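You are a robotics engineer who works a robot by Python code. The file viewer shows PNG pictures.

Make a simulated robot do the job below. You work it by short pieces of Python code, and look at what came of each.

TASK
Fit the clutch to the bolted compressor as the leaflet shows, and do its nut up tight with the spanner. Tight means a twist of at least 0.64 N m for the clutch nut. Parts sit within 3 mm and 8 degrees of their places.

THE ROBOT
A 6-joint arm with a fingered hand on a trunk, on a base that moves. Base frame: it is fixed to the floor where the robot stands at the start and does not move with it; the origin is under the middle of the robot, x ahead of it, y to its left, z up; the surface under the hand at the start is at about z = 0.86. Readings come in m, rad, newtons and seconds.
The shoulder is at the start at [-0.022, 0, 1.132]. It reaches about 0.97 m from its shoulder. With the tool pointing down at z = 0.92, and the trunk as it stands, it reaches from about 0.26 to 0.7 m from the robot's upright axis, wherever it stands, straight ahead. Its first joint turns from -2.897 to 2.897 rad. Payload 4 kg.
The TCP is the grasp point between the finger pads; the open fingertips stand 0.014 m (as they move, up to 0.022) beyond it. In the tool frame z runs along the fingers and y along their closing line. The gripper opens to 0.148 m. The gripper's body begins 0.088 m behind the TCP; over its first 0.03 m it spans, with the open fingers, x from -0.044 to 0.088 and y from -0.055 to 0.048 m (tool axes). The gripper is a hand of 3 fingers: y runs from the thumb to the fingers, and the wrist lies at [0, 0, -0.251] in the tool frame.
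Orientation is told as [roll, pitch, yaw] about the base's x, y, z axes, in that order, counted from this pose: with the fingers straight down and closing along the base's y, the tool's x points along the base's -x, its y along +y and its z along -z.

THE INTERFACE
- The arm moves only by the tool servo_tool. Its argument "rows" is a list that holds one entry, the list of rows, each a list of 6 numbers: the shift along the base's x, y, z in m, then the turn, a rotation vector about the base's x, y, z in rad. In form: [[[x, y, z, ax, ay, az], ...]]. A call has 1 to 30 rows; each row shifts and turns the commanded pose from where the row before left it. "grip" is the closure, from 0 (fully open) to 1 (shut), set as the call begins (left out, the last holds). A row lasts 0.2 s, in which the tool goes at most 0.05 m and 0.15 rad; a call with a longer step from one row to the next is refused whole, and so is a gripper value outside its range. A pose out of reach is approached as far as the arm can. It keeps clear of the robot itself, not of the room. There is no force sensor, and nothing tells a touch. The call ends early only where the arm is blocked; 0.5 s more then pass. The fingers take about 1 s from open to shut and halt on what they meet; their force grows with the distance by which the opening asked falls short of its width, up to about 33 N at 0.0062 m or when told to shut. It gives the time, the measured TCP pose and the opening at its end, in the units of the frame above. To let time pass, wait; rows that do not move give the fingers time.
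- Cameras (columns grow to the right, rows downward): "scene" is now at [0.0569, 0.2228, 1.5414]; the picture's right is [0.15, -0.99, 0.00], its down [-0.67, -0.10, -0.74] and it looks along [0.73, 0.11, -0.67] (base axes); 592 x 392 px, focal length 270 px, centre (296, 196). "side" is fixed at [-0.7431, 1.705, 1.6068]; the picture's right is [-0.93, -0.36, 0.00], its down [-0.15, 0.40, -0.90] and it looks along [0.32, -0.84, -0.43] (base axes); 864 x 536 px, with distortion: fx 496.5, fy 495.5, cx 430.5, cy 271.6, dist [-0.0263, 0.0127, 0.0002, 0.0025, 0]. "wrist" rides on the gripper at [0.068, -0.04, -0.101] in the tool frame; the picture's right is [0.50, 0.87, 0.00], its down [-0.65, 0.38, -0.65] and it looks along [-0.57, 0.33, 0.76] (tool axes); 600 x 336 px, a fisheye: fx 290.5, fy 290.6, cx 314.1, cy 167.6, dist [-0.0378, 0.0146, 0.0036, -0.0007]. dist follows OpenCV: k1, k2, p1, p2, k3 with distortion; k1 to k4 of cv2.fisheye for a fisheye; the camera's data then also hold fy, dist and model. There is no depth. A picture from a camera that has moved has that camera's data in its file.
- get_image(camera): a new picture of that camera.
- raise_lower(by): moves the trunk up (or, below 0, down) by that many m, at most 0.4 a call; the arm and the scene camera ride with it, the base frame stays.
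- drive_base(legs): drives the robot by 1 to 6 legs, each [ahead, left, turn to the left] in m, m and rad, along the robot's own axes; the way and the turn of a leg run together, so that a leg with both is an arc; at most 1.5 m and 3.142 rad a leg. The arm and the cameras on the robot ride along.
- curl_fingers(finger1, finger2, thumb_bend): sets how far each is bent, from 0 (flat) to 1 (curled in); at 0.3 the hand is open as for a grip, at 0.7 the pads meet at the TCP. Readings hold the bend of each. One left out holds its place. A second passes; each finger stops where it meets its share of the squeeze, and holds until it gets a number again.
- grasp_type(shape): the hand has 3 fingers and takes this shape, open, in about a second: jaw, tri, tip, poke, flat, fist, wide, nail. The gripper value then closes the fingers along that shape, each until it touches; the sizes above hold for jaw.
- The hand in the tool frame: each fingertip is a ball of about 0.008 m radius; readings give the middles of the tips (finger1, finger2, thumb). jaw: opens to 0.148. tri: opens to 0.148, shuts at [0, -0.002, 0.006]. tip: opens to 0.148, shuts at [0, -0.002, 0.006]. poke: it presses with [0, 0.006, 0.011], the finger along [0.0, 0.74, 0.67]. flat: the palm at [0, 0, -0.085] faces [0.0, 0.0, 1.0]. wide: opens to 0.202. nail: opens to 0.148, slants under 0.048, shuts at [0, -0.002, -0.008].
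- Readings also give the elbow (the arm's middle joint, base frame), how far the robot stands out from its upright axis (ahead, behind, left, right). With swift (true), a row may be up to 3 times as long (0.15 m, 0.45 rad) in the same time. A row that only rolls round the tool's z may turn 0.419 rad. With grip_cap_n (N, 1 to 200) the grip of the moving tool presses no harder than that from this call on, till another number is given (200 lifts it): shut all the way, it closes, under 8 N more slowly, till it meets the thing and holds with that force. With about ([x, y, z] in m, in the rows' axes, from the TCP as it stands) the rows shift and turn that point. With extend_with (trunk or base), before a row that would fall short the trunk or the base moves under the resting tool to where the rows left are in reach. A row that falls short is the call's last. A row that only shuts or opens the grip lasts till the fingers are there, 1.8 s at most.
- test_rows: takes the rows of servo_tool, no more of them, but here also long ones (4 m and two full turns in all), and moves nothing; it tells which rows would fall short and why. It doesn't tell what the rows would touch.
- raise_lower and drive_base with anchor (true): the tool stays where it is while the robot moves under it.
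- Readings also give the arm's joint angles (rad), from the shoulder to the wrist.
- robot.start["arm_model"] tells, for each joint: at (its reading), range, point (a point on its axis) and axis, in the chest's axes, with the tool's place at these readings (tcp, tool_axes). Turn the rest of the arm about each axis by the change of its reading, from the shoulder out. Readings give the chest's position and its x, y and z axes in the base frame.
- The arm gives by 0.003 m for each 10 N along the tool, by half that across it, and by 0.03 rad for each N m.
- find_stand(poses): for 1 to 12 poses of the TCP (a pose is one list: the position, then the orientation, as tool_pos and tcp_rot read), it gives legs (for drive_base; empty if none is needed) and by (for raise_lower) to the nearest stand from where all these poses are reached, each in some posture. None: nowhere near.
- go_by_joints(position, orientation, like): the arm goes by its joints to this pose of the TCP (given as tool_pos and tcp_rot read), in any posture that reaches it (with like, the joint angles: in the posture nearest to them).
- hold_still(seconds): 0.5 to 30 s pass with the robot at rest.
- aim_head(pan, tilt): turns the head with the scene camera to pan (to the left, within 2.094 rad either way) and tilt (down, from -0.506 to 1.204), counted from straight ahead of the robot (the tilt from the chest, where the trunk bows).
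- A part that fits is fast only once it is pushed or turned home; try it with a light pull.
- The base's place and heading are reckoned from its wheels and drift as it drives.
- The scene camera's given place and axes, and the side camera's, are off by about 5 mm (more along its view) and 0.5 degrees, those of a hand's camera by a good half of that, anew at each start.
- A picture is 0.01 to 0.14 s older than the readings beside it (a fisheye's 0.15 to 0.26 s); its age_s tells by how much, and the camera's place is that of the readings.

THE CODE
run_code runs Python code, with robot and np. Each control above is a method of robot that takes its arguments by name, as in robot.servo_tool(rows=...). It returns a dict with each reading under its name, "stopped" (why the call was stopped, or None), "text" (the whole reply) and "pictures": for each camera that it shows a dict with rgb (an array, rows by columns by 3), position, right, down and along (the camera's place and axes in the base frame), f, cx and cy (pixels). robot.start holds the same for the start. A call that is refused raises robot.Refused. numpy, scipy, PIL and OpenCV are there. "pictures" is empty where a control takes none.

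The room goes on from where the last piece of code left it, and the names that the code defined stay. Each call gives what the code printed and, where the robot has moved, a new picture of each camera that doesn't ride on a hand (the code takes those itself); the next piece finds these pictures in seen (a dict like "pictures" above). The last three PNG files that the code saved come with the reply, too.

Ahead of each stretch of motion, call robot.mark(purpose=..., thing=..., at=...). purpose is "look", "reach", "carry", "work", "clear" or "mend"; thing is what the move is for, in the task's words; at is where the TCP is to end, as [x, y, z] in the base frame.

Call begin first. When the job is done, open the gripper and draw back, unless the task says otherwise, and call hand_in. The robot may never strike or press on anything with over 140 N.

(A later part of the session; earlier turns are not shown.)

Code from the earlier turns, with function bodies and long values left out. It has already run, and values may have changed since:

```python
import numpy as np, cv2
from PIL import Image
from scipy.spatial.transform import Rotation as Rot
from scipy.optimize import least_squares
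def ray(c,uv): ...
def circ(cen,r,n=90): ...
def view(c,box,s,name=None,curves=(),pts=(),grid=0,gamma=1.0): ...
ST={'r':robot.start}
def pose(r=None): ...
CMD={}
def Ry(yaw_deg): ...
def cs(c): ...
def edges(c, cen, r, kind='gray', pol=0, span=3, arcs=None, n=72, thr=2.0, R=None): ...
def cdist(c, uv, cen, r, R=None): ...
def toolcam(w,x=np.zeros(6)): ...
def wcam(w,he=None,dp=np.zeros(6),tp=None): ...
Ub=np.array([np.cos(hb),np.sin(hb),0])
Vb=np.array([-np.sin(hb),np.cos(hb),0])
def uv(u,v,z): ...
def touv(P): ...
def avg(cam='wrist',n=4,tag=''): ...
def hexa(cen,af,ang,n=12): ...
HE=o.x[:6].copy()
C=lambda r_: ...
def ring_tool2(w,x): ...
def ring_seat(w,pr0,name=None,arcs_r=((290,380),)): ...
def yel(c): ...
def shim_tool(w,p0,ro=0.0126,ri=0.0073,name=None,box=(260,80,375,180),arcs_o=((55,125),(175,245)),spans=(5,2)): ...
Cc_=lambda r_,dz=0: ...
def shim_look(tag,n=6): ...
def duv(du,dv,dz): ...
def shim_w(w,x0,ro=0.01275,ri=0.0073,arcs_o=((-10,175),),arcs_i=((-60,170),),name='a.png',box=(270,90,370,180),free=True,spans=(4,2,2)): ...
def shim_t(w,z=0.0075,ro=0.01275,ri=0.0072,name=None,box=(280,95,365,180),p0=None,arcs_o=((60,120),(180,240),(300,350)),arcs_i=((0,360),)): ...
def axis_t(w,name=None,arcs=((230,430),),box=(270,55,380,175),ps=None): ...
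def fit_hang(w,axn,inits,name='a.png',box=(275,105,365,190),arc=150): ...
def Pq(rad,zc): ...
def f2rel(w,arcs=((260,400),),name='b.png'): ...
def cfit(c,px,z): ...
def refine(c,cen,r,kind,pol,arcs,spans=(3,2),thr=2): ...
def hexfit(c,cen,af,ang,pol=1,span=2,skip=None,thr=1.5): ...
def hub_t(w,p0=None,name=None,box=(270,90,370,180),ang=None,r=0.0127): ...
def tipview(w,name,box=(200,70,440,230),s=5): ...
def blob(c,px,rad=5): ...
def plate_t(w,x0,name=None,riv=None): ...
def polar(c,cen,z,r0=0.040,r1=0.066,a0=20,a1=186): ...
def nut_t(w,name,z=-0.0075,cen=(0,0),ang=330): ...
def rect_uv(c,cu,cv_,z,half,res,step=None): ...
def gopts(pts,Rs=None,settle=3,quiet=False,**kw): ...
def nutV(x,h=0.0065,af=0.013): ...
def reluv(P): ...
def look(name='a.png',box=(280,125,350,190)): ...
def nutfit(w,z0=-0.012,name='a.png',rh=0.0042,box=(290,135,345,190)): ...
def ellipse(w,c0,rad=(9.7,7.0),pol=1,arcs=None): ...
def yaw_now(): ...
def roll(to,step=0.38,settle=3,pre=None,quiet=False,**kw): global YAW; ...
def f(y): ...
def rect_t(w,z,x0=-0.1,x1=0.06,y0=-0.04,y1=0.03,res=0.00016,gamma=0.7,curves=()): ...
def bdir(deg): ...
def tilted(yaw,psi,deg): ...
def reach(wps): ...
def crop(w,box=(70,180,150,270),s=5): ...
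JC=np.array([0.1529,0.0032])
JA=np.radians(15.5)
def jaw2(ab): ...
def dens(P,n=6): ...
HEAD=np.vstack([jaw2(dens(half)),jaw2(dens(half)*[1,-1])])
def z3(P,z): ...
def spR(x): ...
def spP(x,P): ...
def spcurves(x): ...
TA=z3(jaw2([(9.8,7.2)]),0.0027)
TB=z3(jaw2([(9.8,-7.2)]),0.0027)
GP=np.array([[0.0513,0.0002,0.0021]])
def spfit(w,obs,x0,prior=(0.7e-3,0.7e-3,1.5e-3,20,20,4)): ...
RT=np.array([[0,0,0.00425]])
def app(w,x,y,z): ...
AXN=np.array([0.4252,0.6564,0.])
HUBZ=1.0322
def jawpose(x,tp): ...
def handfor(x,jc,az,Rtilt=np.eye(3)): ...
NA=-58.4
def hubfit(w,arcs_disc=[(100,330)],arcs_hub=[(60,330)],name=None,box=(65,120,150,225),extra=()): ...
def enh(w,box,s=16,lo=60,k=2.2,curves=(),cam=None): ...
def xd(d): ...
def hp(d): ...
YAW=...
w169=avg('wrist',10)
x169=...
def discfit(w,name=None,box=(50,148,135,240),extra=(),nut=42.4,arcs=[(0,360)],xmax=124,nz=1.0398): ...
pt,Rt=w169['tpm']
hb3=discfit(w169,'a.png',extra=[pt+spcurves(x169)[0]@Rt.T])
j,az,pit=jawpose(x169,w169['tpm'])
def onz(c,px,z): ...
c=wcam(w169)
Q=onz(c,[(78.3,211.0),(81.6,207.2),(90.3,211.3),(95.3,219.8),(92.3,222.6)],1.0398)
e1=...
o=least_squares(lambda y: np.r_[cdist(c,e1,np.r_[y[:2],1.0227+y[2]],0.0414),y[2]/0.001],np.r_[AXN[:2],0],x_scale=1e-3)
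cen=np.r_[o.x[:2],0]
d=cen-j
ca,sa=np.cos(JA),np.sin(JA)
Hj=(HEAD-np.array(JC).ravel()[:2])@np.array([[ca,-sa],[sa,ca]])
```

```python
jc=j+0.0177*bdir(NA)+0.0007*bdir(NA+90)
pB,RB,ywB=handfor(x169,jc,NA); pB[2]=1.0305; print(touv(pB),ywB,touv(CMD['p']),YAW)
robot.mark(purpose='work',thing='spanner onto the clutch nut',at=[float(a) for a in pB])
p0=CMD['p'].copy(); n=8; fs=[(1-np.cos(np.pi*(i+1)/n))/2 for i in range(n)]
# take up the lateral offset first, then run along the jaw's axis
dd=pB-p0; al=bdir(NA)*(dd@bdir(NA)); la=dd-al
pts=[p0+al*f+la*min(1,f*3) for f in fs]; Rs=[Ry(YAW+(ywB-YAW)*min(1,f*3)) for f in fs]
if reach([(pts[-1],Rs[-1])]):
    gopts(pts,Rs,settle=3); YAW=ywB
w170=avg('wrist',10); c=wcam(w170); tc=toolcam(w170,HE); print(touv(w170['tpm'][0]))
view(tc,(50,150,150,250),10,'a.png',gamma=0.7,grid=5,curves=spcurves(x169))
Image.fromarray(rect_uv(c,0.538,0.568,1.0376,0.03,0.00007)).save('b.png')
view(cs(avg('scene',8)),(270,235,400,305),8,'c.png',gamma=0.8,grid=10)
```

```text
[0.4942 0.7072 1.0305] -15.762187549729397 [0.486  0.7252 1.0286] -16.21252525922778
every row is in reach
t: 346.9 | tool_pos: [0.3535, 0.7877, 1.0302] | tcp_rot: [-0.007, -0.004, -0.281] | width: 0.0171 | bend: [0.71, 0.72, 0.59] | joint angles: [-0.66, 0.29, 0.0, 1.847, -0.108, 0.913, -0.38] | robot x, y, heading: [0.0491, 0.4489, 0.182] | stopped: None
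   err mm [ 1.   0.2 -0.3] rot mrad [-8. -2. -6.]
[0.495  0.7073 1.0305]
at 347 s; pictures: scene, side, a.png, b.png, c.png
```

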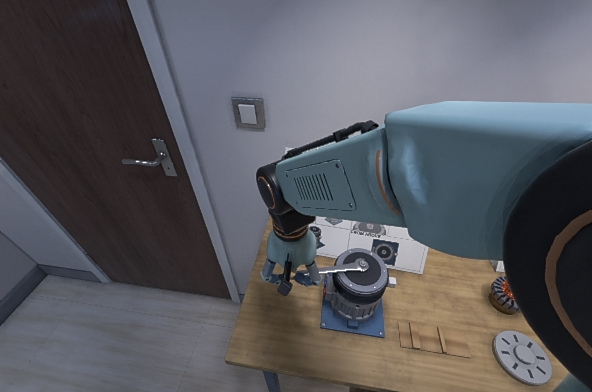

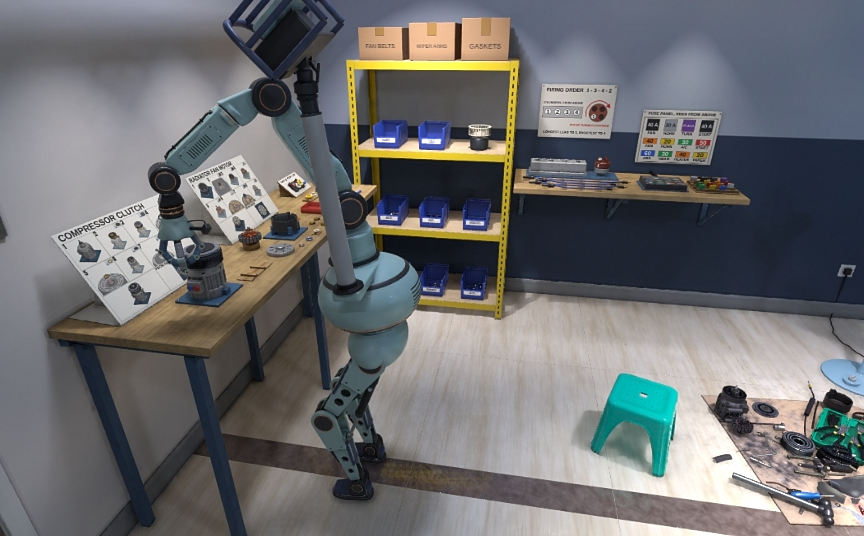

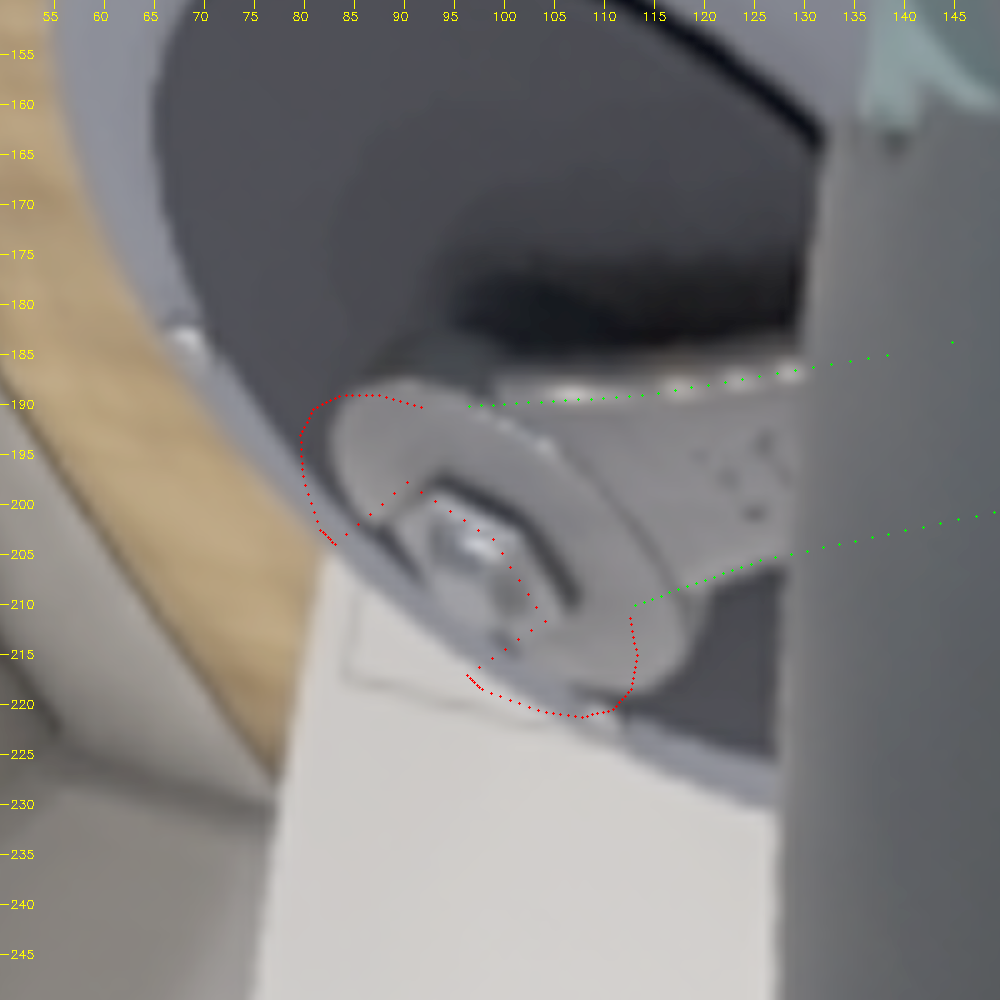

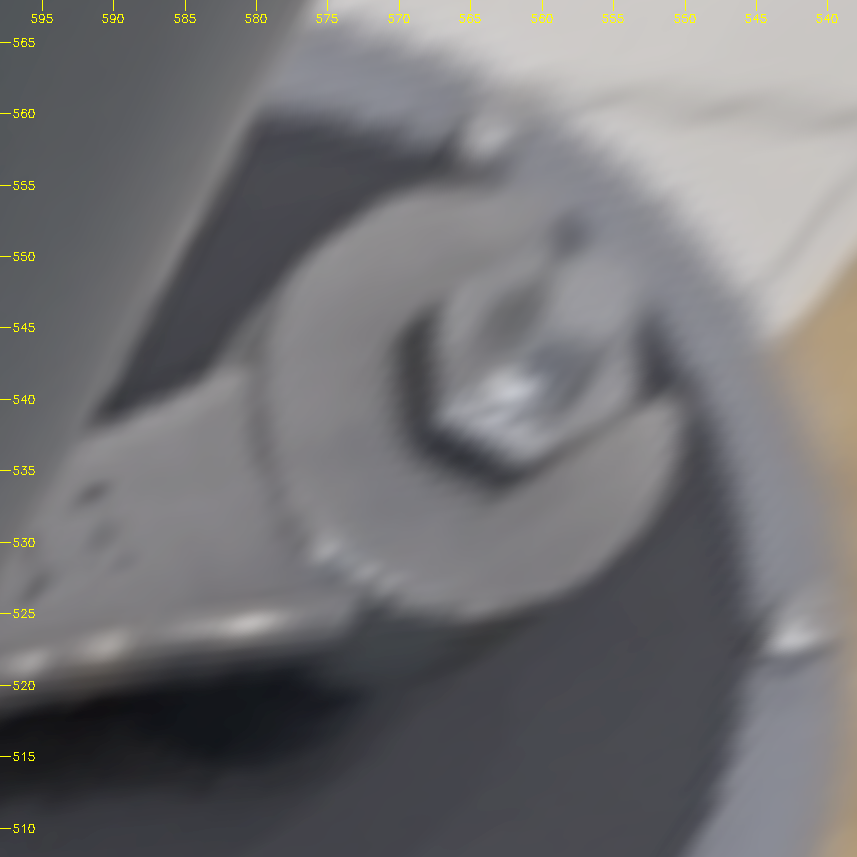

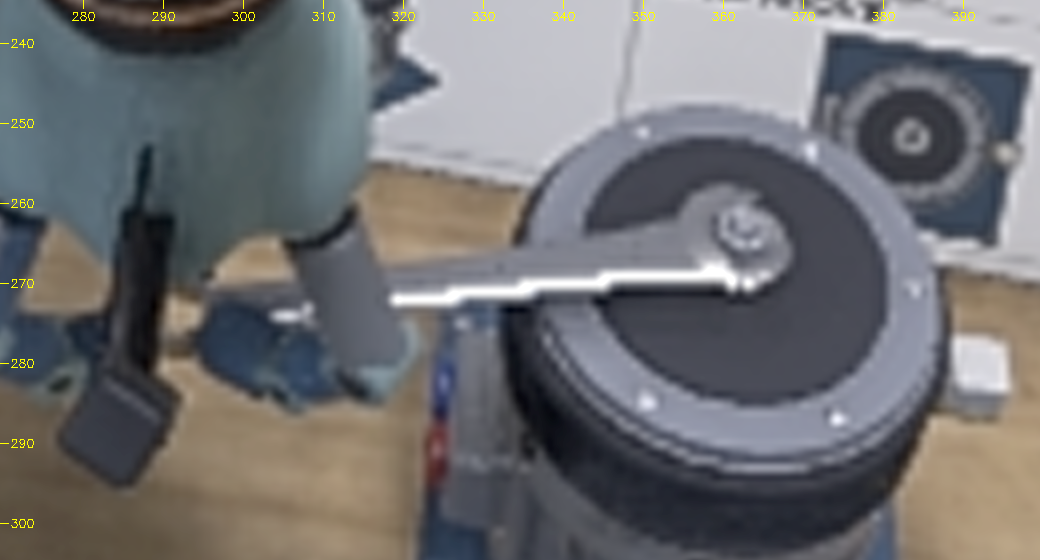

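```python
r=ST['r']; print({k:v for k,v in r.items() if k not in('pictures','text')})
print(r['text'])
tc=toolcam(w170,HE)
view(tc,(270,120,360,210),10,'b.png',gamma=0.7,grid=5,curves=spcurves(x169))
view(tc,(0,0,600,336),2,'a.png',gamma=0.7,grid=20)
```

```text
{'stopped': None, 't': 346.9, 'tool_pos': [0.3535, 0.7877, 1.0302], 'tcp_rot': [-0.007, -0.004, -0.281], 'width': 0.0171, 'shape': 'nail', 'bend': [0.71, 0.72, 0.59], 'fingertips': [[0.0146, 0.0065, -0.0072], [-0.0131, 0.0098, -0.0106], [-0.0001, -0.0143, -0.0112]], 'joint angles': [-0.66, 0.29, 0.0, 1.847, -0.108, 0.913, -0.38], 'elbow': [0.1665, 0.5556, 1.4654], "joints allow a turn about the tool's z of": [3.316, -2.618], 'trunk travel left (down, up)': [-0.281, 0.036], 'robot x, y, heading': [0.0491, 0.4489, 0.182], 'stands out': [0.429, 0.273, 0.34, 0.26], 'chest position': [0.0004, 0.4381, 1.1359], 'chest axes': [[0.9751, 0.183, -0.1251], [-0.1845, 0.9828, -0.0004], [0.1229, 0.0234, 0.9921]], 'head pan, tilt': [0.148, 0.738]}
t: 346.9
tool_pos: [0.3535, 0.7877, 1.0302]
tcp_rot: [-0.007, -0.004, -0.281]
width: 0.0171
shape: nail
bend: [0.71, 0.72, 0.59]
fingertips: [[0.0146, 0.0065, -0.0072], [-0.0131, 0.0098, -0.0106], [-0.0001, -0.0143, -0.0112]]
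joint angles: [-0.66, 0.29, 0.0, 1.847, -0.108, 0.913, -0.38]
elbow: [0.1665, 0.5556, 1.4654]
joints allow a turn about the tool's z of: [3.316, -2.618]
trunk travel left (down, up): [-0.281, 0.036]
robot x, y, heading: [0.0491, 0.4489, 0.182]
stands out: [0.429, 0.273, 0.34, 0.26]
chest position: [0.0004, 0.4381, 1.1359]
chest axes: [[0.9751, 0.183, -0.1251], [-0.1845, 0.9828, -0.0004], [0.1229, 0.0234, 0.9921]]
head pan, tilt: [0.148, 0.738]
at 347 s; pictures: b.png, a.png
```

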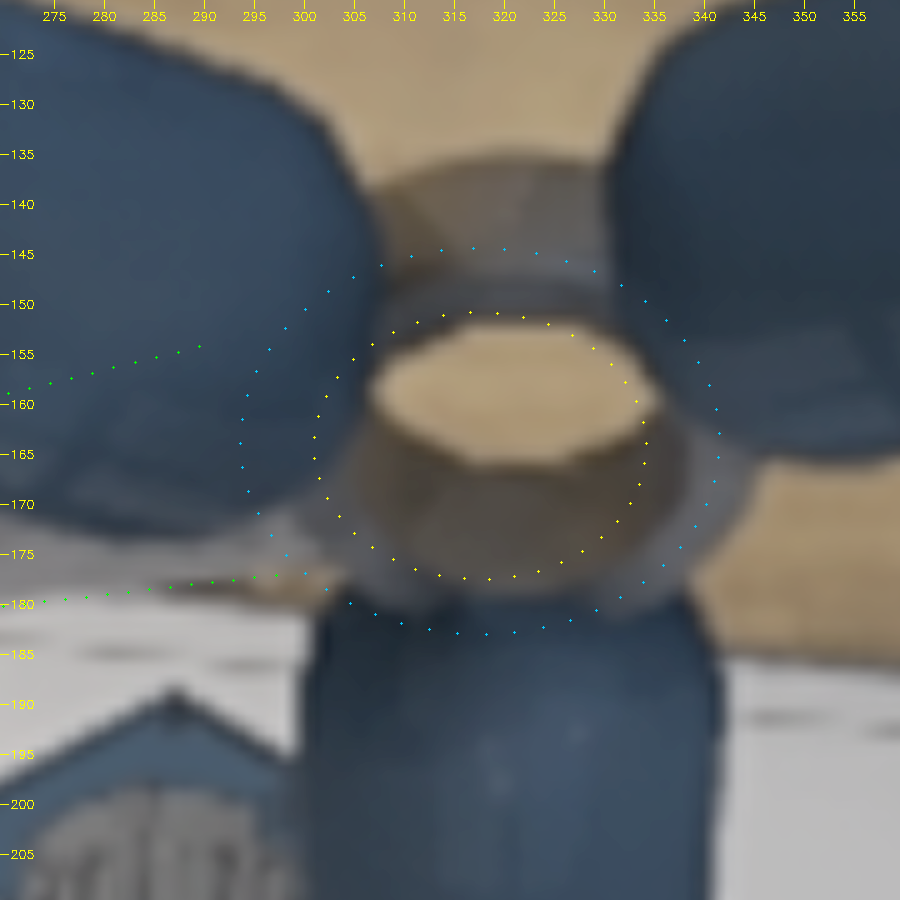

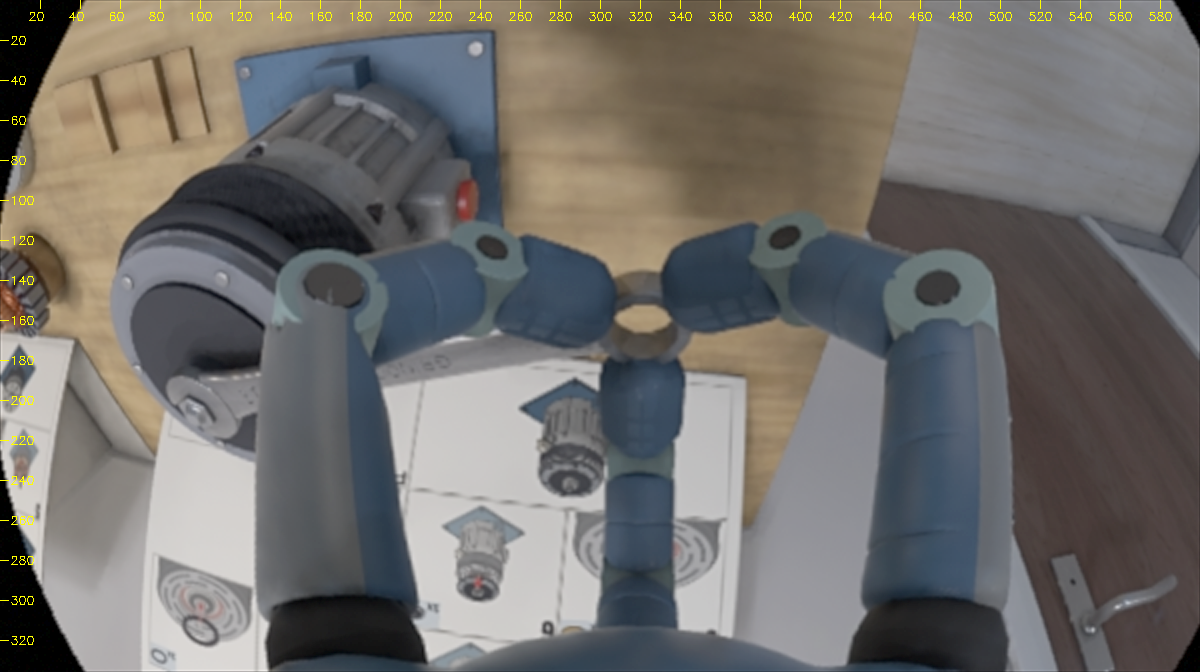

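```python
AX=uv(0.5408,0.5635,0); P0=CMD['p'].copy(); Y0=YAW; TH=0.
rad0=(P0-AX)*[1,1,0]; rad0/=np.linalg.norm(rad0)
def arcpose(th,out=0.0008):
    Rz=Rot.from_rotvec([0,0,-np.radians(th)]).as_matrix(); return AX+Rz@(P0+rad0*out*min(1,th/3)-AX),Ry(Y0-th)
def gauge(r=None):
    r=r or ST['r']; pm,Rm=pose(r); rd=(CMD['p']-AX)*[1,1,0]; rd/=np.linalg.norm(rd); tg=np.cross(rd,[0,0,1.])  # clockwise tangent
    T=np.array(r['fingertips']); cen=Rm@T.mean(0); e=pm-CMD['p']
    a=np.degrees(np.arctan2((pm+cen-AX)@Vb,(pm+cen-AX)@Ub))
    print(f"th {TH:5.1f} | arm lag {-e@tg*1000:5.1f} out {e@rd*1000:5.1f} z {e[2]*1000:4.1f} | tips lag {-cen@tg*1000:5.2f} out {cen@rd*1000:5.2f} | ring az {a:6.2f} | width {r['width']} tips {(T*1000).round(1).tolist()}")
    return -e@tg*1000,-cen@tg*1000,a
def stroke(ths,settle=1):
    global TH,YAW
    L=[arcpose(t) for t in ths]; gopts([l[0] for l in L],[l[1] for l in L],settle=settle,quiet=True); TH=ths[-1]; YAW=Y0-TH; return gauge()
gauge()
print(reach([arcpose(t) for t in (10,20,30,45,60,75)]))
robot.mark(purpose='work',thing='clutch nut, with the spanner',at=[float(a) for a in arcpose(10)[0]])
g1=stroke([0.5,1.7,3.2,4.4,5.0],settle=1)
w171=avg('wrist',6); c=wcam(w171)
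Image.fromarray(rect_uv(c,0.538,0.568,1.0376,0.03,0.00007)).save('b.png')
```

```text
th   0.0 | arm lag  -0.9 out  -0.3 z -0.3 | tips lag -0.16 out  0.88 | ring az 107.54 | width 0.0171 tips [[14.6, 6.5, -7.2], [-13.1, 9.8, -10.6], [-0.1, -14.3, -11.2]]
every row is in reach
True
th   5.0 | arm lag  -0.6 out   0.1 z -0.5 | tips lag -0.21 out  0.69 | ring az 102.67 | width 0.0172 tips [[14.6, 6.5, -7.2], [-13.6, 9.5, -10.3], [-0.1, -14.3, -11.2]]
at 348 s; pictures: scene, side, b.png
```

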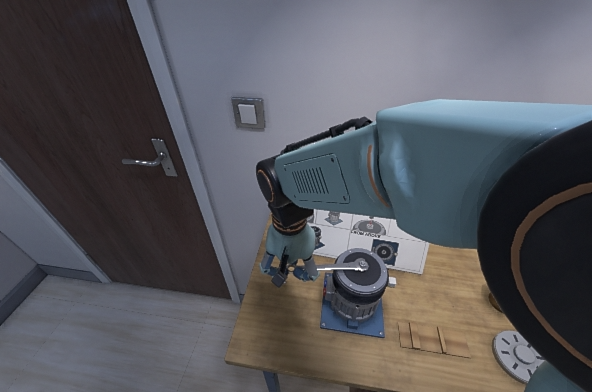

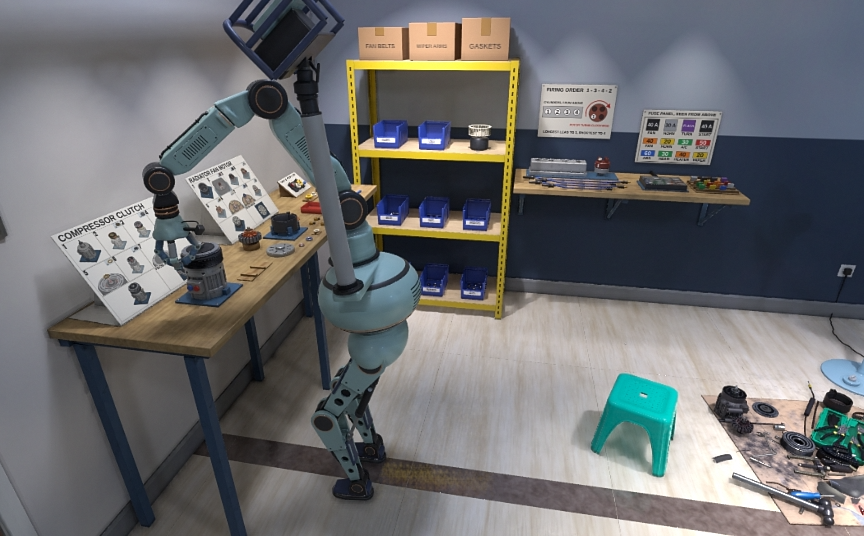

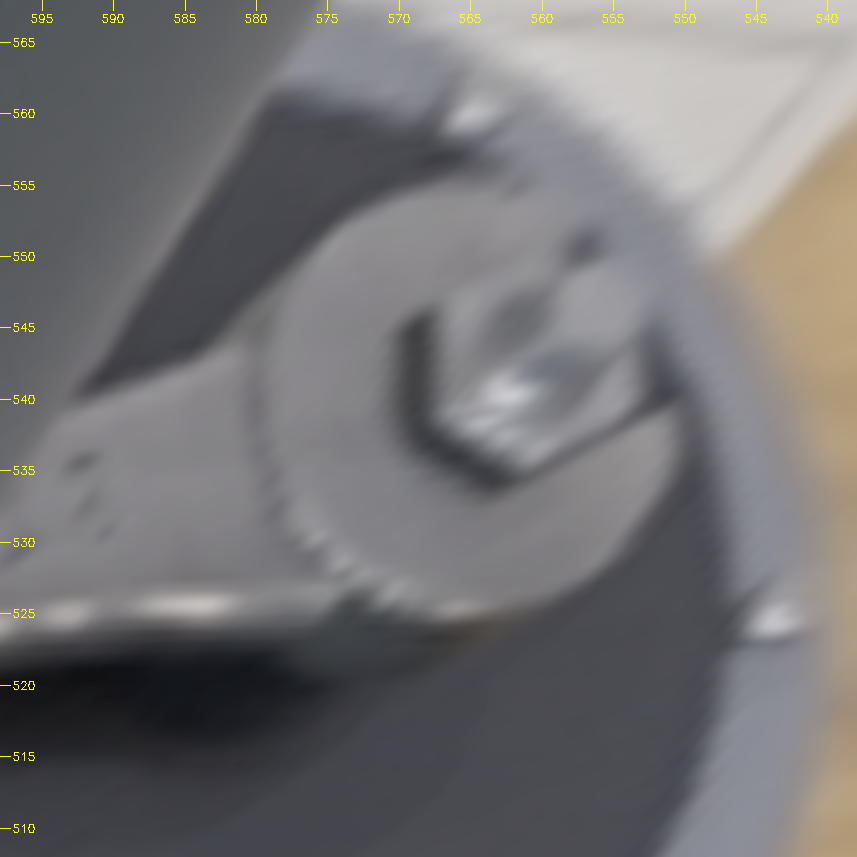

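```python
while TH<21:
    g=stroke([TH+0.67,TH+1.33,TH+2.0],settle=0)
    if g[1]>0.9 or g[0]>2.0: break
w172=avg('wrist',6); c=wcam(w172); gauge(w172.get('r'))
Image.fromarray(rect_uv(c,0.538,0.568,1.0376,0.03,0.00007)).save('b.png')
view(cs(avg('scene',8)),(270,225,400,305),8,'c.png',gamma=0.8,grid=10)
```

```text
th   7.0 | arm lag  -0.2 out  -1.7 z -0.1 | tips lag  0.30 out  0.48 | ring az 101.01 | width 0.0172 tips [[14.6, 6.5, -7.2], [-12.9, 8.1, -8.8], [-0.1, -14.3, -11.2]]
th   9.0 | arm lag   0.0 out  -1.1 z -0.8 | tips lag  0.35 out  0.48 | ring az  99.10 | width 0.0169 tips [[14.6, 6.5, -7.2], [-12.9, 8.1, -8.8], [-0.1, -14.3, -11.2]]
th  11.0 | arm lag   0.3 out  -1.7 z -0.3 | tips lag  0.09 out  0.67 | ring az  97.12 | width 0.0169 tips [[14.6, 6.5, -7.2], [-13.0, 8.8, -9.7], [-0.1, -14.3, -11.2]]
th  13.0 | arm lag   0.2 out  -1.2 z -0.2 | tips lag  0.25 out  0.40 | ring az  95.13 | width 0.0169 tips [[14.6, 6.5, -7.2], [-13.3, 8.0, -8.3], [-0.1, -14.3, -11.2]]
th  15.0 | arm lag   1.4 out   0.5 z  0.9 | tips lag -0.06 out  0.51 | ring az  93.47 | width 0.0169 tips [[14.6, 6.5, -7.2], [-13.6, 8.9, -10.5], [-0.1, -14.3, -11.2]]
th  17.0 | arm lag  -0.2 out  -0.5 z  0.2 | tips lag -0.06 out  0.50 | ring az  90.85 | width 0.0169 tips [[14.6, 6.5, -7.2], [-13.6, 8.9, -10.5], [-0.1, -14.3, -11.2]]
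th  19.0 | arm lag   1.0 out  -0.4 z  0.9 | tips lag -0.04 out  0.51 | ring az  89.30 | width 0.0173 tips [[14.6, 6.5, -7.2], [-13.6, 8.9, -10.5], [-0.1, -14.3, -11.2]]
th  21.0 | arm lag   0.8 out   0.0 z -0.1 | tips lag -0.04 out  0.57 | ring az  87.25 | width 0.0173 tips [[14.6, 6.5, -7.2], [-13.6, 8.9, -10.5], [-0.1, -14.3, -11.2]]
th  21.0 | arm lag   0.8 out   0.0 z -0.1 | tips lag -0.04 out  0.57 | ring az  87.25 | width 0.0173 tips [[14.6, 6.5, -7.2], [-13.6, 8.9, -10.5], [-0.1, -14.3, -11.2]]
at 356 s; pictures: scene, side, b.png, c.png
```

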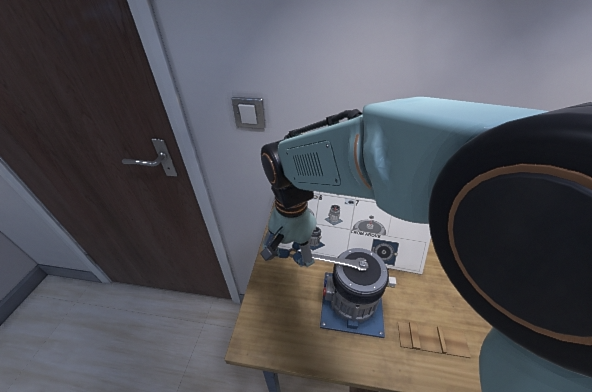

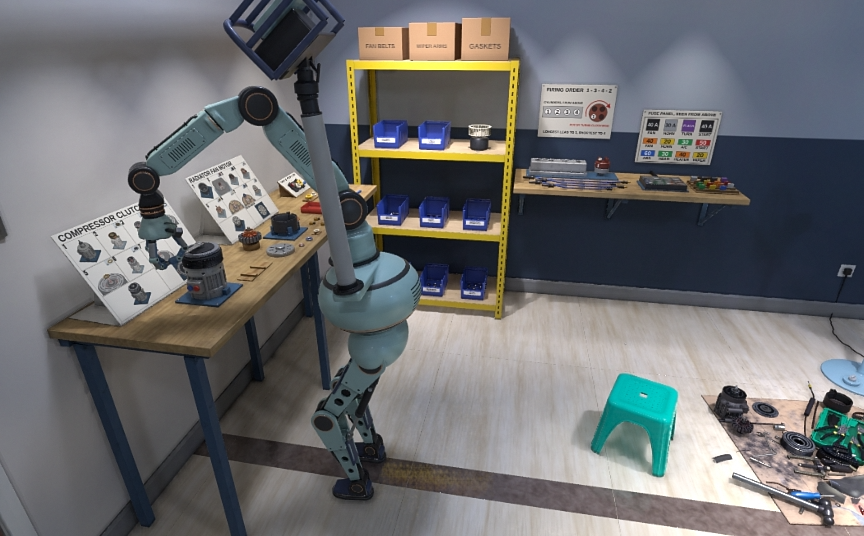

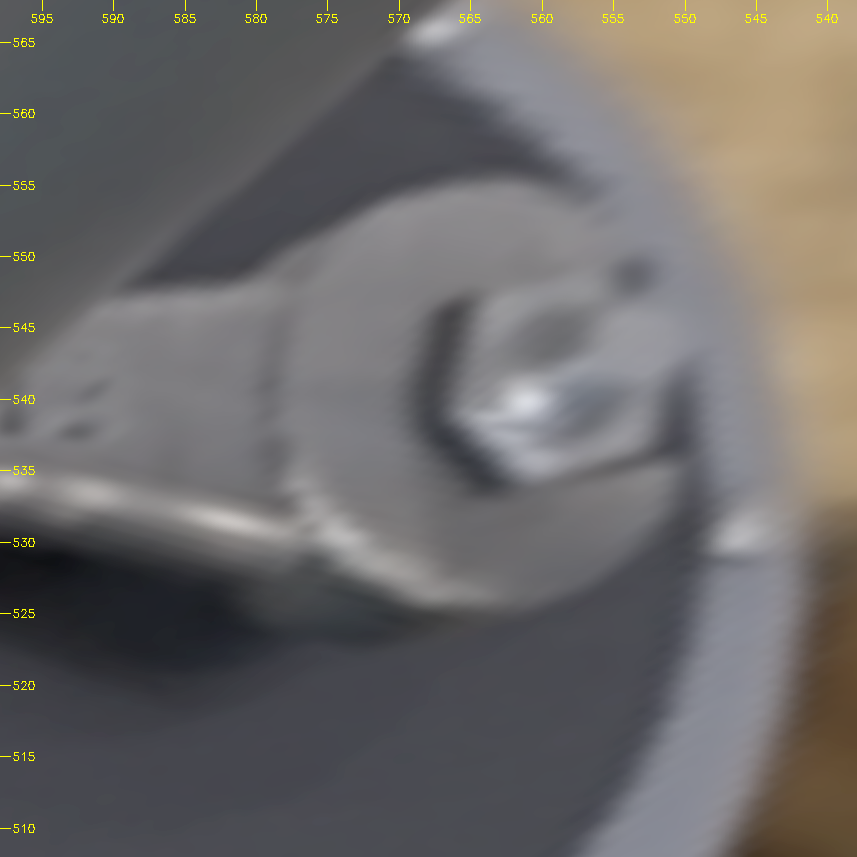

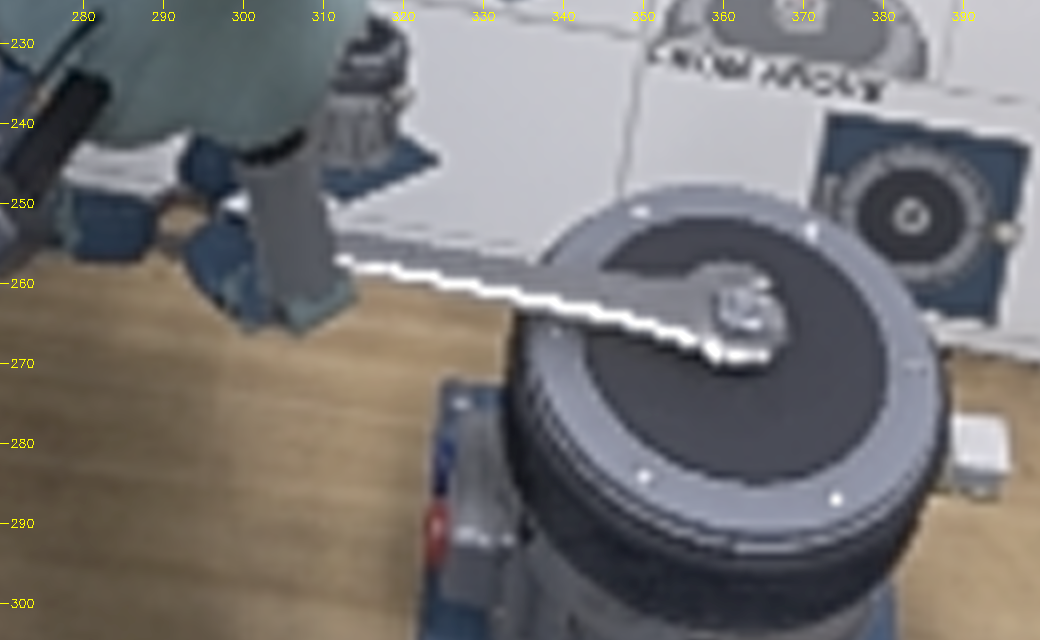

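```python
robot.mark(purpose='work',thing='clutch nut, with the spanner',at=[float(a) for a in arcpose(60)[0]])
while TH<57:
    g=stroke([TH+1,TH+2,TH+3],settle=0)
    if g[1]>0.9 or g[0]>2.6: break
w173=avg('wrist',6); c=wcam(w173)
Image.fromarray(rect_uv(c,0.540,0.566,1.0376,0.03,0.00007)).save('b.png')
view(toolcam(w173,HE),(270,120,360,210),10,'a.png',gamma=0.7,grid=5,curves=spcurves(x169))
view(cs(avg('scene',8)),(270,205,400,305),8,'c.png',gamma=0.8,grid=10)
```

```text
th  24.0 | arm lag   1.9 out  -0.3 z -1.4 | tips lag -0.08 out  0.51 | ring az  84.63 | width 0.0173 tips [[14.6, 6.5, -7.2], [-13.6, 8.9, -10.5], [-0.1, -14.3, -11.2]]
th  27.0 | arm lag   2.3 out  -0.3 z -0.8 | tips lag -0.05 out  0.50 | ring az  81.80 | width 0.0173 tips [[14.6, 6.5, -7.2], [-13.6, 8.9, -10.5], [-0.1, -14.3, -11.2]]
th  30.0 | arm lag   1.8 out  -1.1 z -0.1 | tips lag  0.12 out  0.64 | ring az  78.68 | width 0.0173 tips [[14.6, 6.5, -7.2], [-13.6, 8.9, -10.5], [0.6, -14.6, -10.9]]
th  33.0 | arm lag   2.3 out  -0.7 z  0.1 | tips lag  0.20 out  0.61 | ring az  75.91 | width 0.017 tips [[14.6, 6.5, -7.2], [-13.6, 8.9, -10.5], [0.6, -14.6, -10.9]]
th  36.0 | arm lag   5.5 out  -0.4 z -0.7 | tips lag  1.42 out  0.41 | ring az  74.56 | width 0.0175 tips [[14.7, 5.3, -8.5], [-11.5, 7.7, -10.1], [0.6, -15.5, -11.3]]
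at 361 s; pictures: scene, side, b.png, a.png, c.png
```

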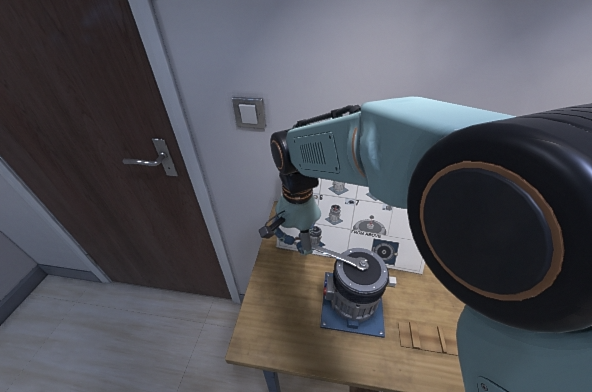

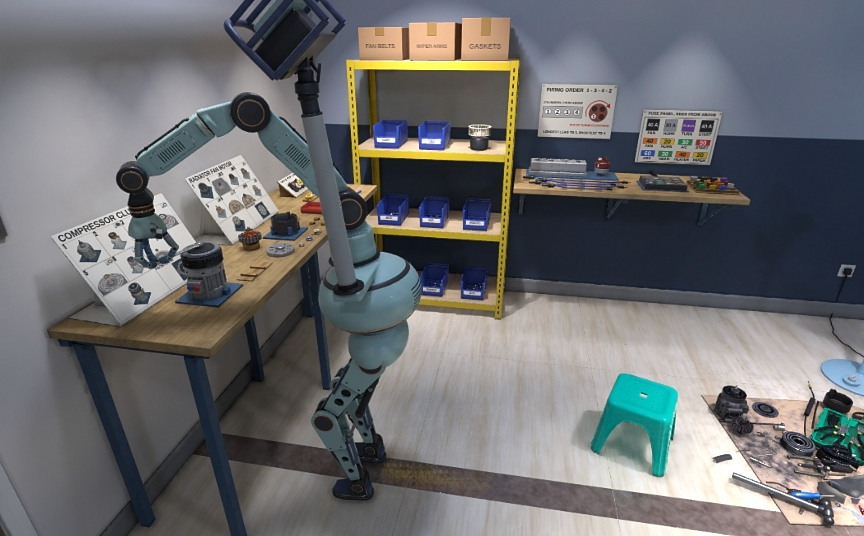

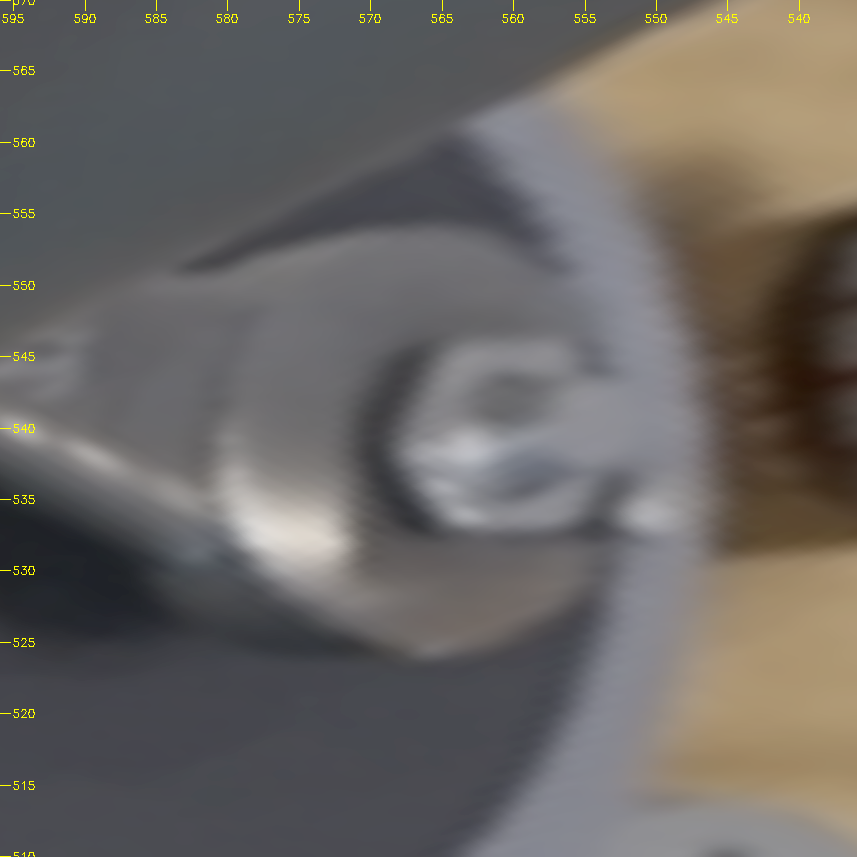

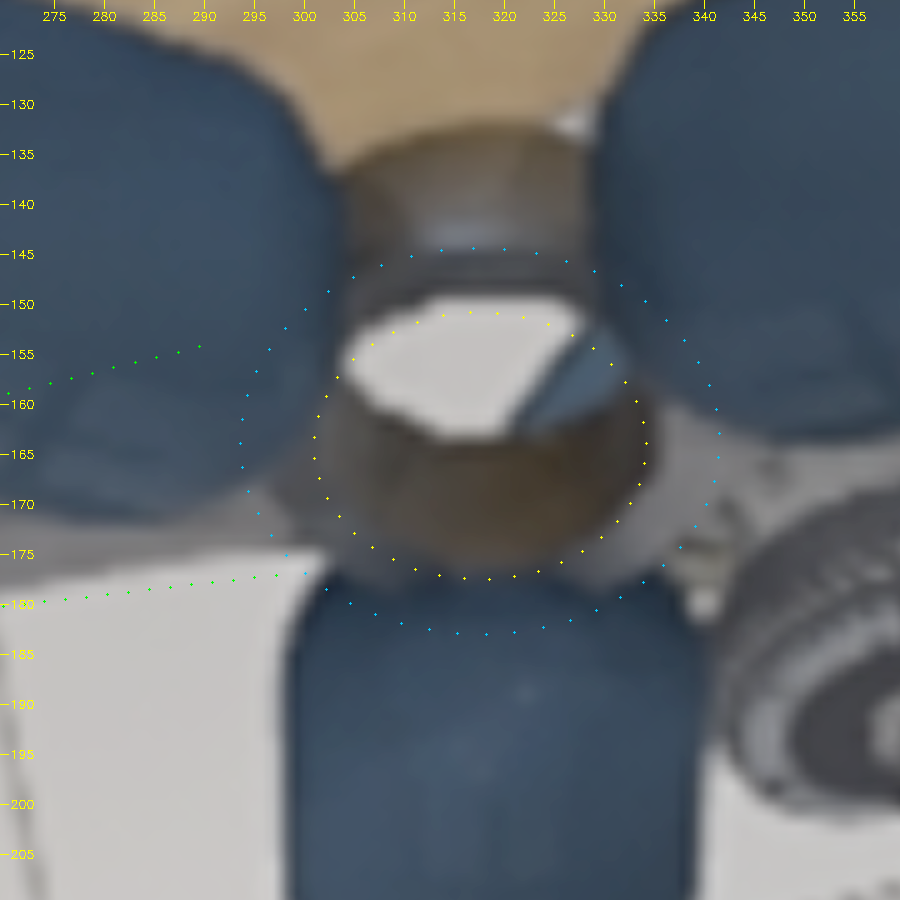

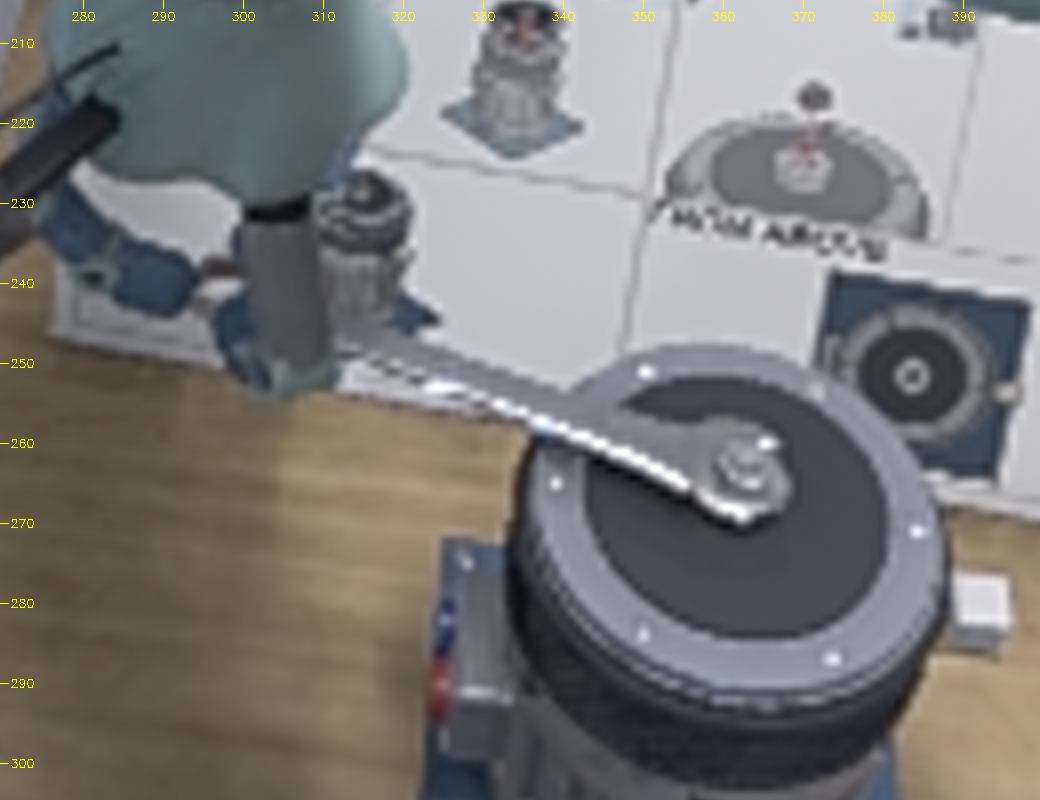

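```python
w174=avg('wrist',6); c=wcam(w174); pm,Rm=w174['tpm']
rd=(CMD['p']-AX)*[1,1,0]; rd/=np.linalg.norm(rd); tg=np.cross(rd,[0,0,1.]); e=pm-CMD['p']
print('static lag',-e@tg*1000,'out',e@rd*1000,'z',e[2]*1000,'rot mrad',(Rot.from_matrix(Rm@CMD['R'].T).as_rotvec()*1000).round(1))
for w,th in ((w170,0),(w171,5),(w172,21),(w173,36)):
    p_,R_=arcpose(th); rd=(p_-AX)*[1,1,0]; rd/=np.linalg.norm(rd); tg=np.cross(rd,[0,0,1.]); e=w['tpm'][0]-p_
    print(th,round(-e@tg*1000,2),round(e@rd*1000,2),(Rot.from_matrix(w['tpm'][1]@R_.T).as_rotvec()*1000).round(1))
print(ST['r']['text'])
Image.fromarray(enh(w174,(70,175,130,230),16,lo=70,k=2.4)).save('a.png')
view(toolcam(w174,HE),(0,0,600,336),2,'b.png',gamma=0.7,grid=20)
```

```text
static lag 5.762348116084605 out -0.7311378525986849 z -0.9756163838221532 rot mrad [-9.8  7.9 -3.7]
0 -0.83 -0.16 [-8.6 -2.6 -7.3]
5 -0.47 -0.76 [-9.3 -1.  -2.5]
21 1.02 -0.86 [-9.3 -1.3 -1.6]
36 5.76 -0.73 [-9.8  7.9 -3.7]
t: 360.7
tool_pos: [0.4389, 0.8061, 1.0298]
tcp_rot: [-0.012, -0.003, -0.907]
width: 0.0175
shape: nail
bend: [0.71, 0.72, 0.58]
fingertips: [[0.0147, 0.0053, -0.0085], [-0.0115, 0.0077, -0.0101], [0.0006, -0.0155, -0.0113]]
joint angles: [-0.557, 0.466, 0.0, 1.543, -0.079, 1.042, 0.117]
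elbow: [0.2147, 0.5877, 1.4269]
joints allow a turn about the tool's z of: [2.793, -2.967]
trunk travel left (down, up): [-0.281, 0.036]
robot x, y, heading: [0.049, 0.449, 0.184]
stands out: [0.51, 0.274, 0.349, 0.26]
chest position: [-0.0025, 0.4396, 1.1361]
chest axes: [[0.9753, 0.1834, -0.1235], [-0.1849, 0.9828, -0.0009], [0.1212, 0.0237, 0.9923]]
head pan, tilt: [0.148, 0.738]
at 361 s; pictures: a.png, b.png
```

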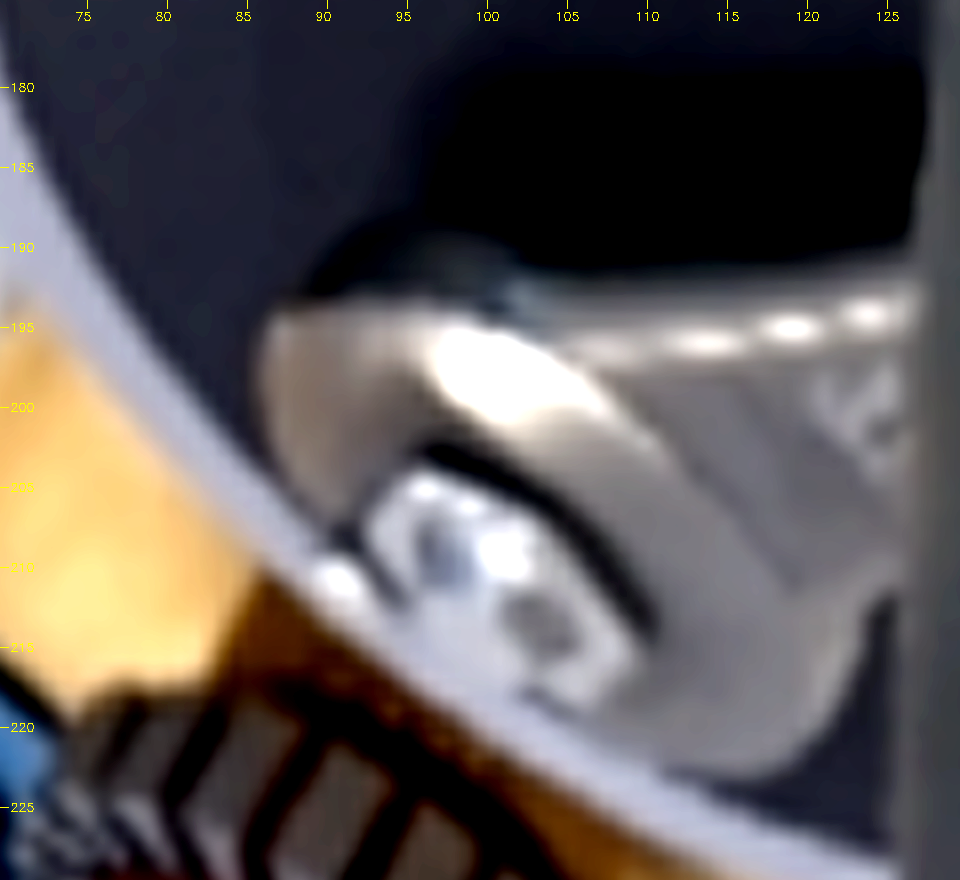

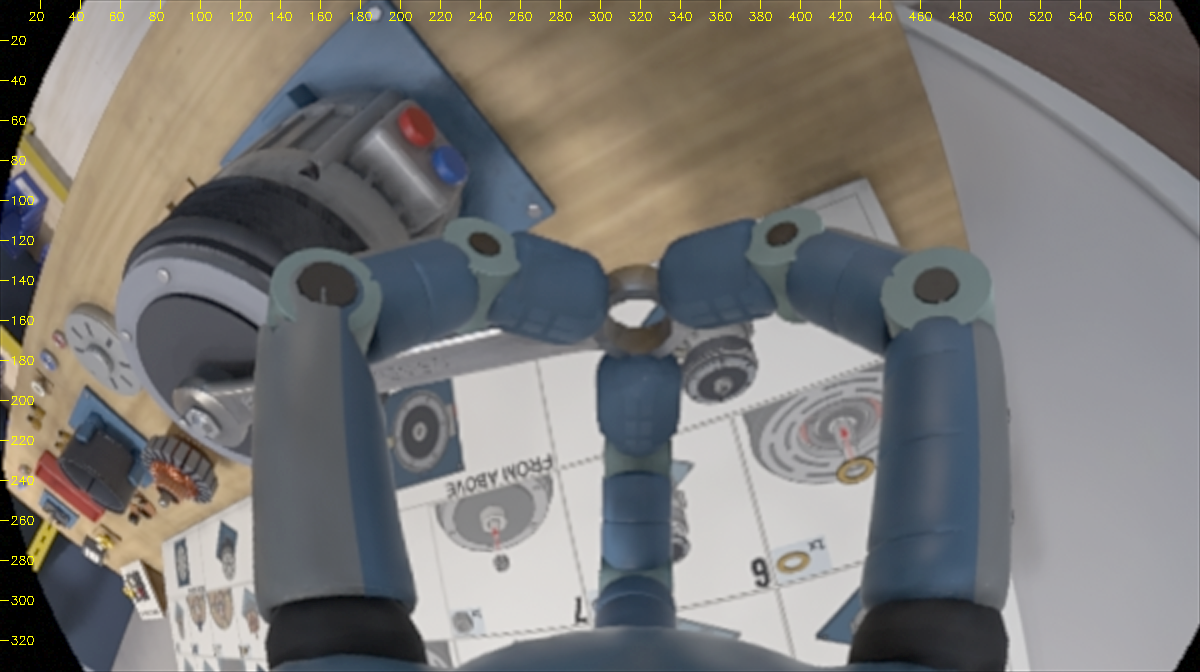

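```python
for i in range(2):
    g=stroke([TH+0.3,TH+0.6],settle=1); r=ST['r']; pm,Rm=pose()
    print('   rot',(Rot.from_matrix(Rm@CMD['R'].T).as_rotvec()*1000).round(1),r['robot x, y, heading'],r['chest position'],r['joint angles'])
    if g[1]>3.2: break
w175=avg('wrist',6); c=wcam(w175); pm,Rm=w175['tpm']
rd=(CMD['p']-AX)*[1,1,0]; rd/=np.linalg.norm(rd); tg=np.cross(rd,[0,0,1.]); e=pm-CMD['p']
print('static lag',-e@tg*1000,'out',e@rd*1000,'z',e[2]*1000,'rot mrad',(Rot.from_matrix(Rm@CMD['R'].T).as_rotvec()*1000).round(1))
Image.fromarray(rect_uv(c,0.540,0.566,1.0376,0.03,0.00007)).save('b.png')
view(toolcam(w175,HE),(270,120,360,210),10,'a.png',gamma=0.7,grid=5,curves=spcurves(x169))
view(cs(avg('scene',8)),(270,205,400,305),8,'c.png',gamma=0.8,grid=10)
```

```text
th  36.6 | arm lag   7.1 out   0.6 z -0.7 | tips lag  1.63 out  0.23 | ring az  74.63 | width 0.0175 tips [[14.9, 5.3, -8.1], [-11.5, 7.7, -10.1], [0.5, -16.2, -9.9]]
   rot [-7.1  5.9 -2.1] [0.049, 0.4489, 0.182] [-0.0028, 0.4395, 1.1361] [-0.555, 0.466, 0.0, 1.541, -0.075, 1.038, 0.122]
th  37.2 | arm lag   7.6 out  -0.0 z  0.1 | tips lag  2.03 out -0.09 | ring az  74.39 | width 0.0175 tips [[14.9, 5.3, -8.1], [-11.7, 7.0, -9.7], [0.9, -17.0, -8.4]]
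   rot [-5.6  5.8 -3.6] [0.049, 0.449, 0.182] [-0.0032, 0.4402, 1.1355] [-0.555, 0.466, 0.0, 1.539, -0.075, 1.038, 0.134]
static lag 7.95381263783422 out -0.23195876513606234 z 0.2341367889737711 rot mrad [-5.6  6.1 -4.3]
at 362 s; pictures: scene, side, b.png, a.png, c.png
```

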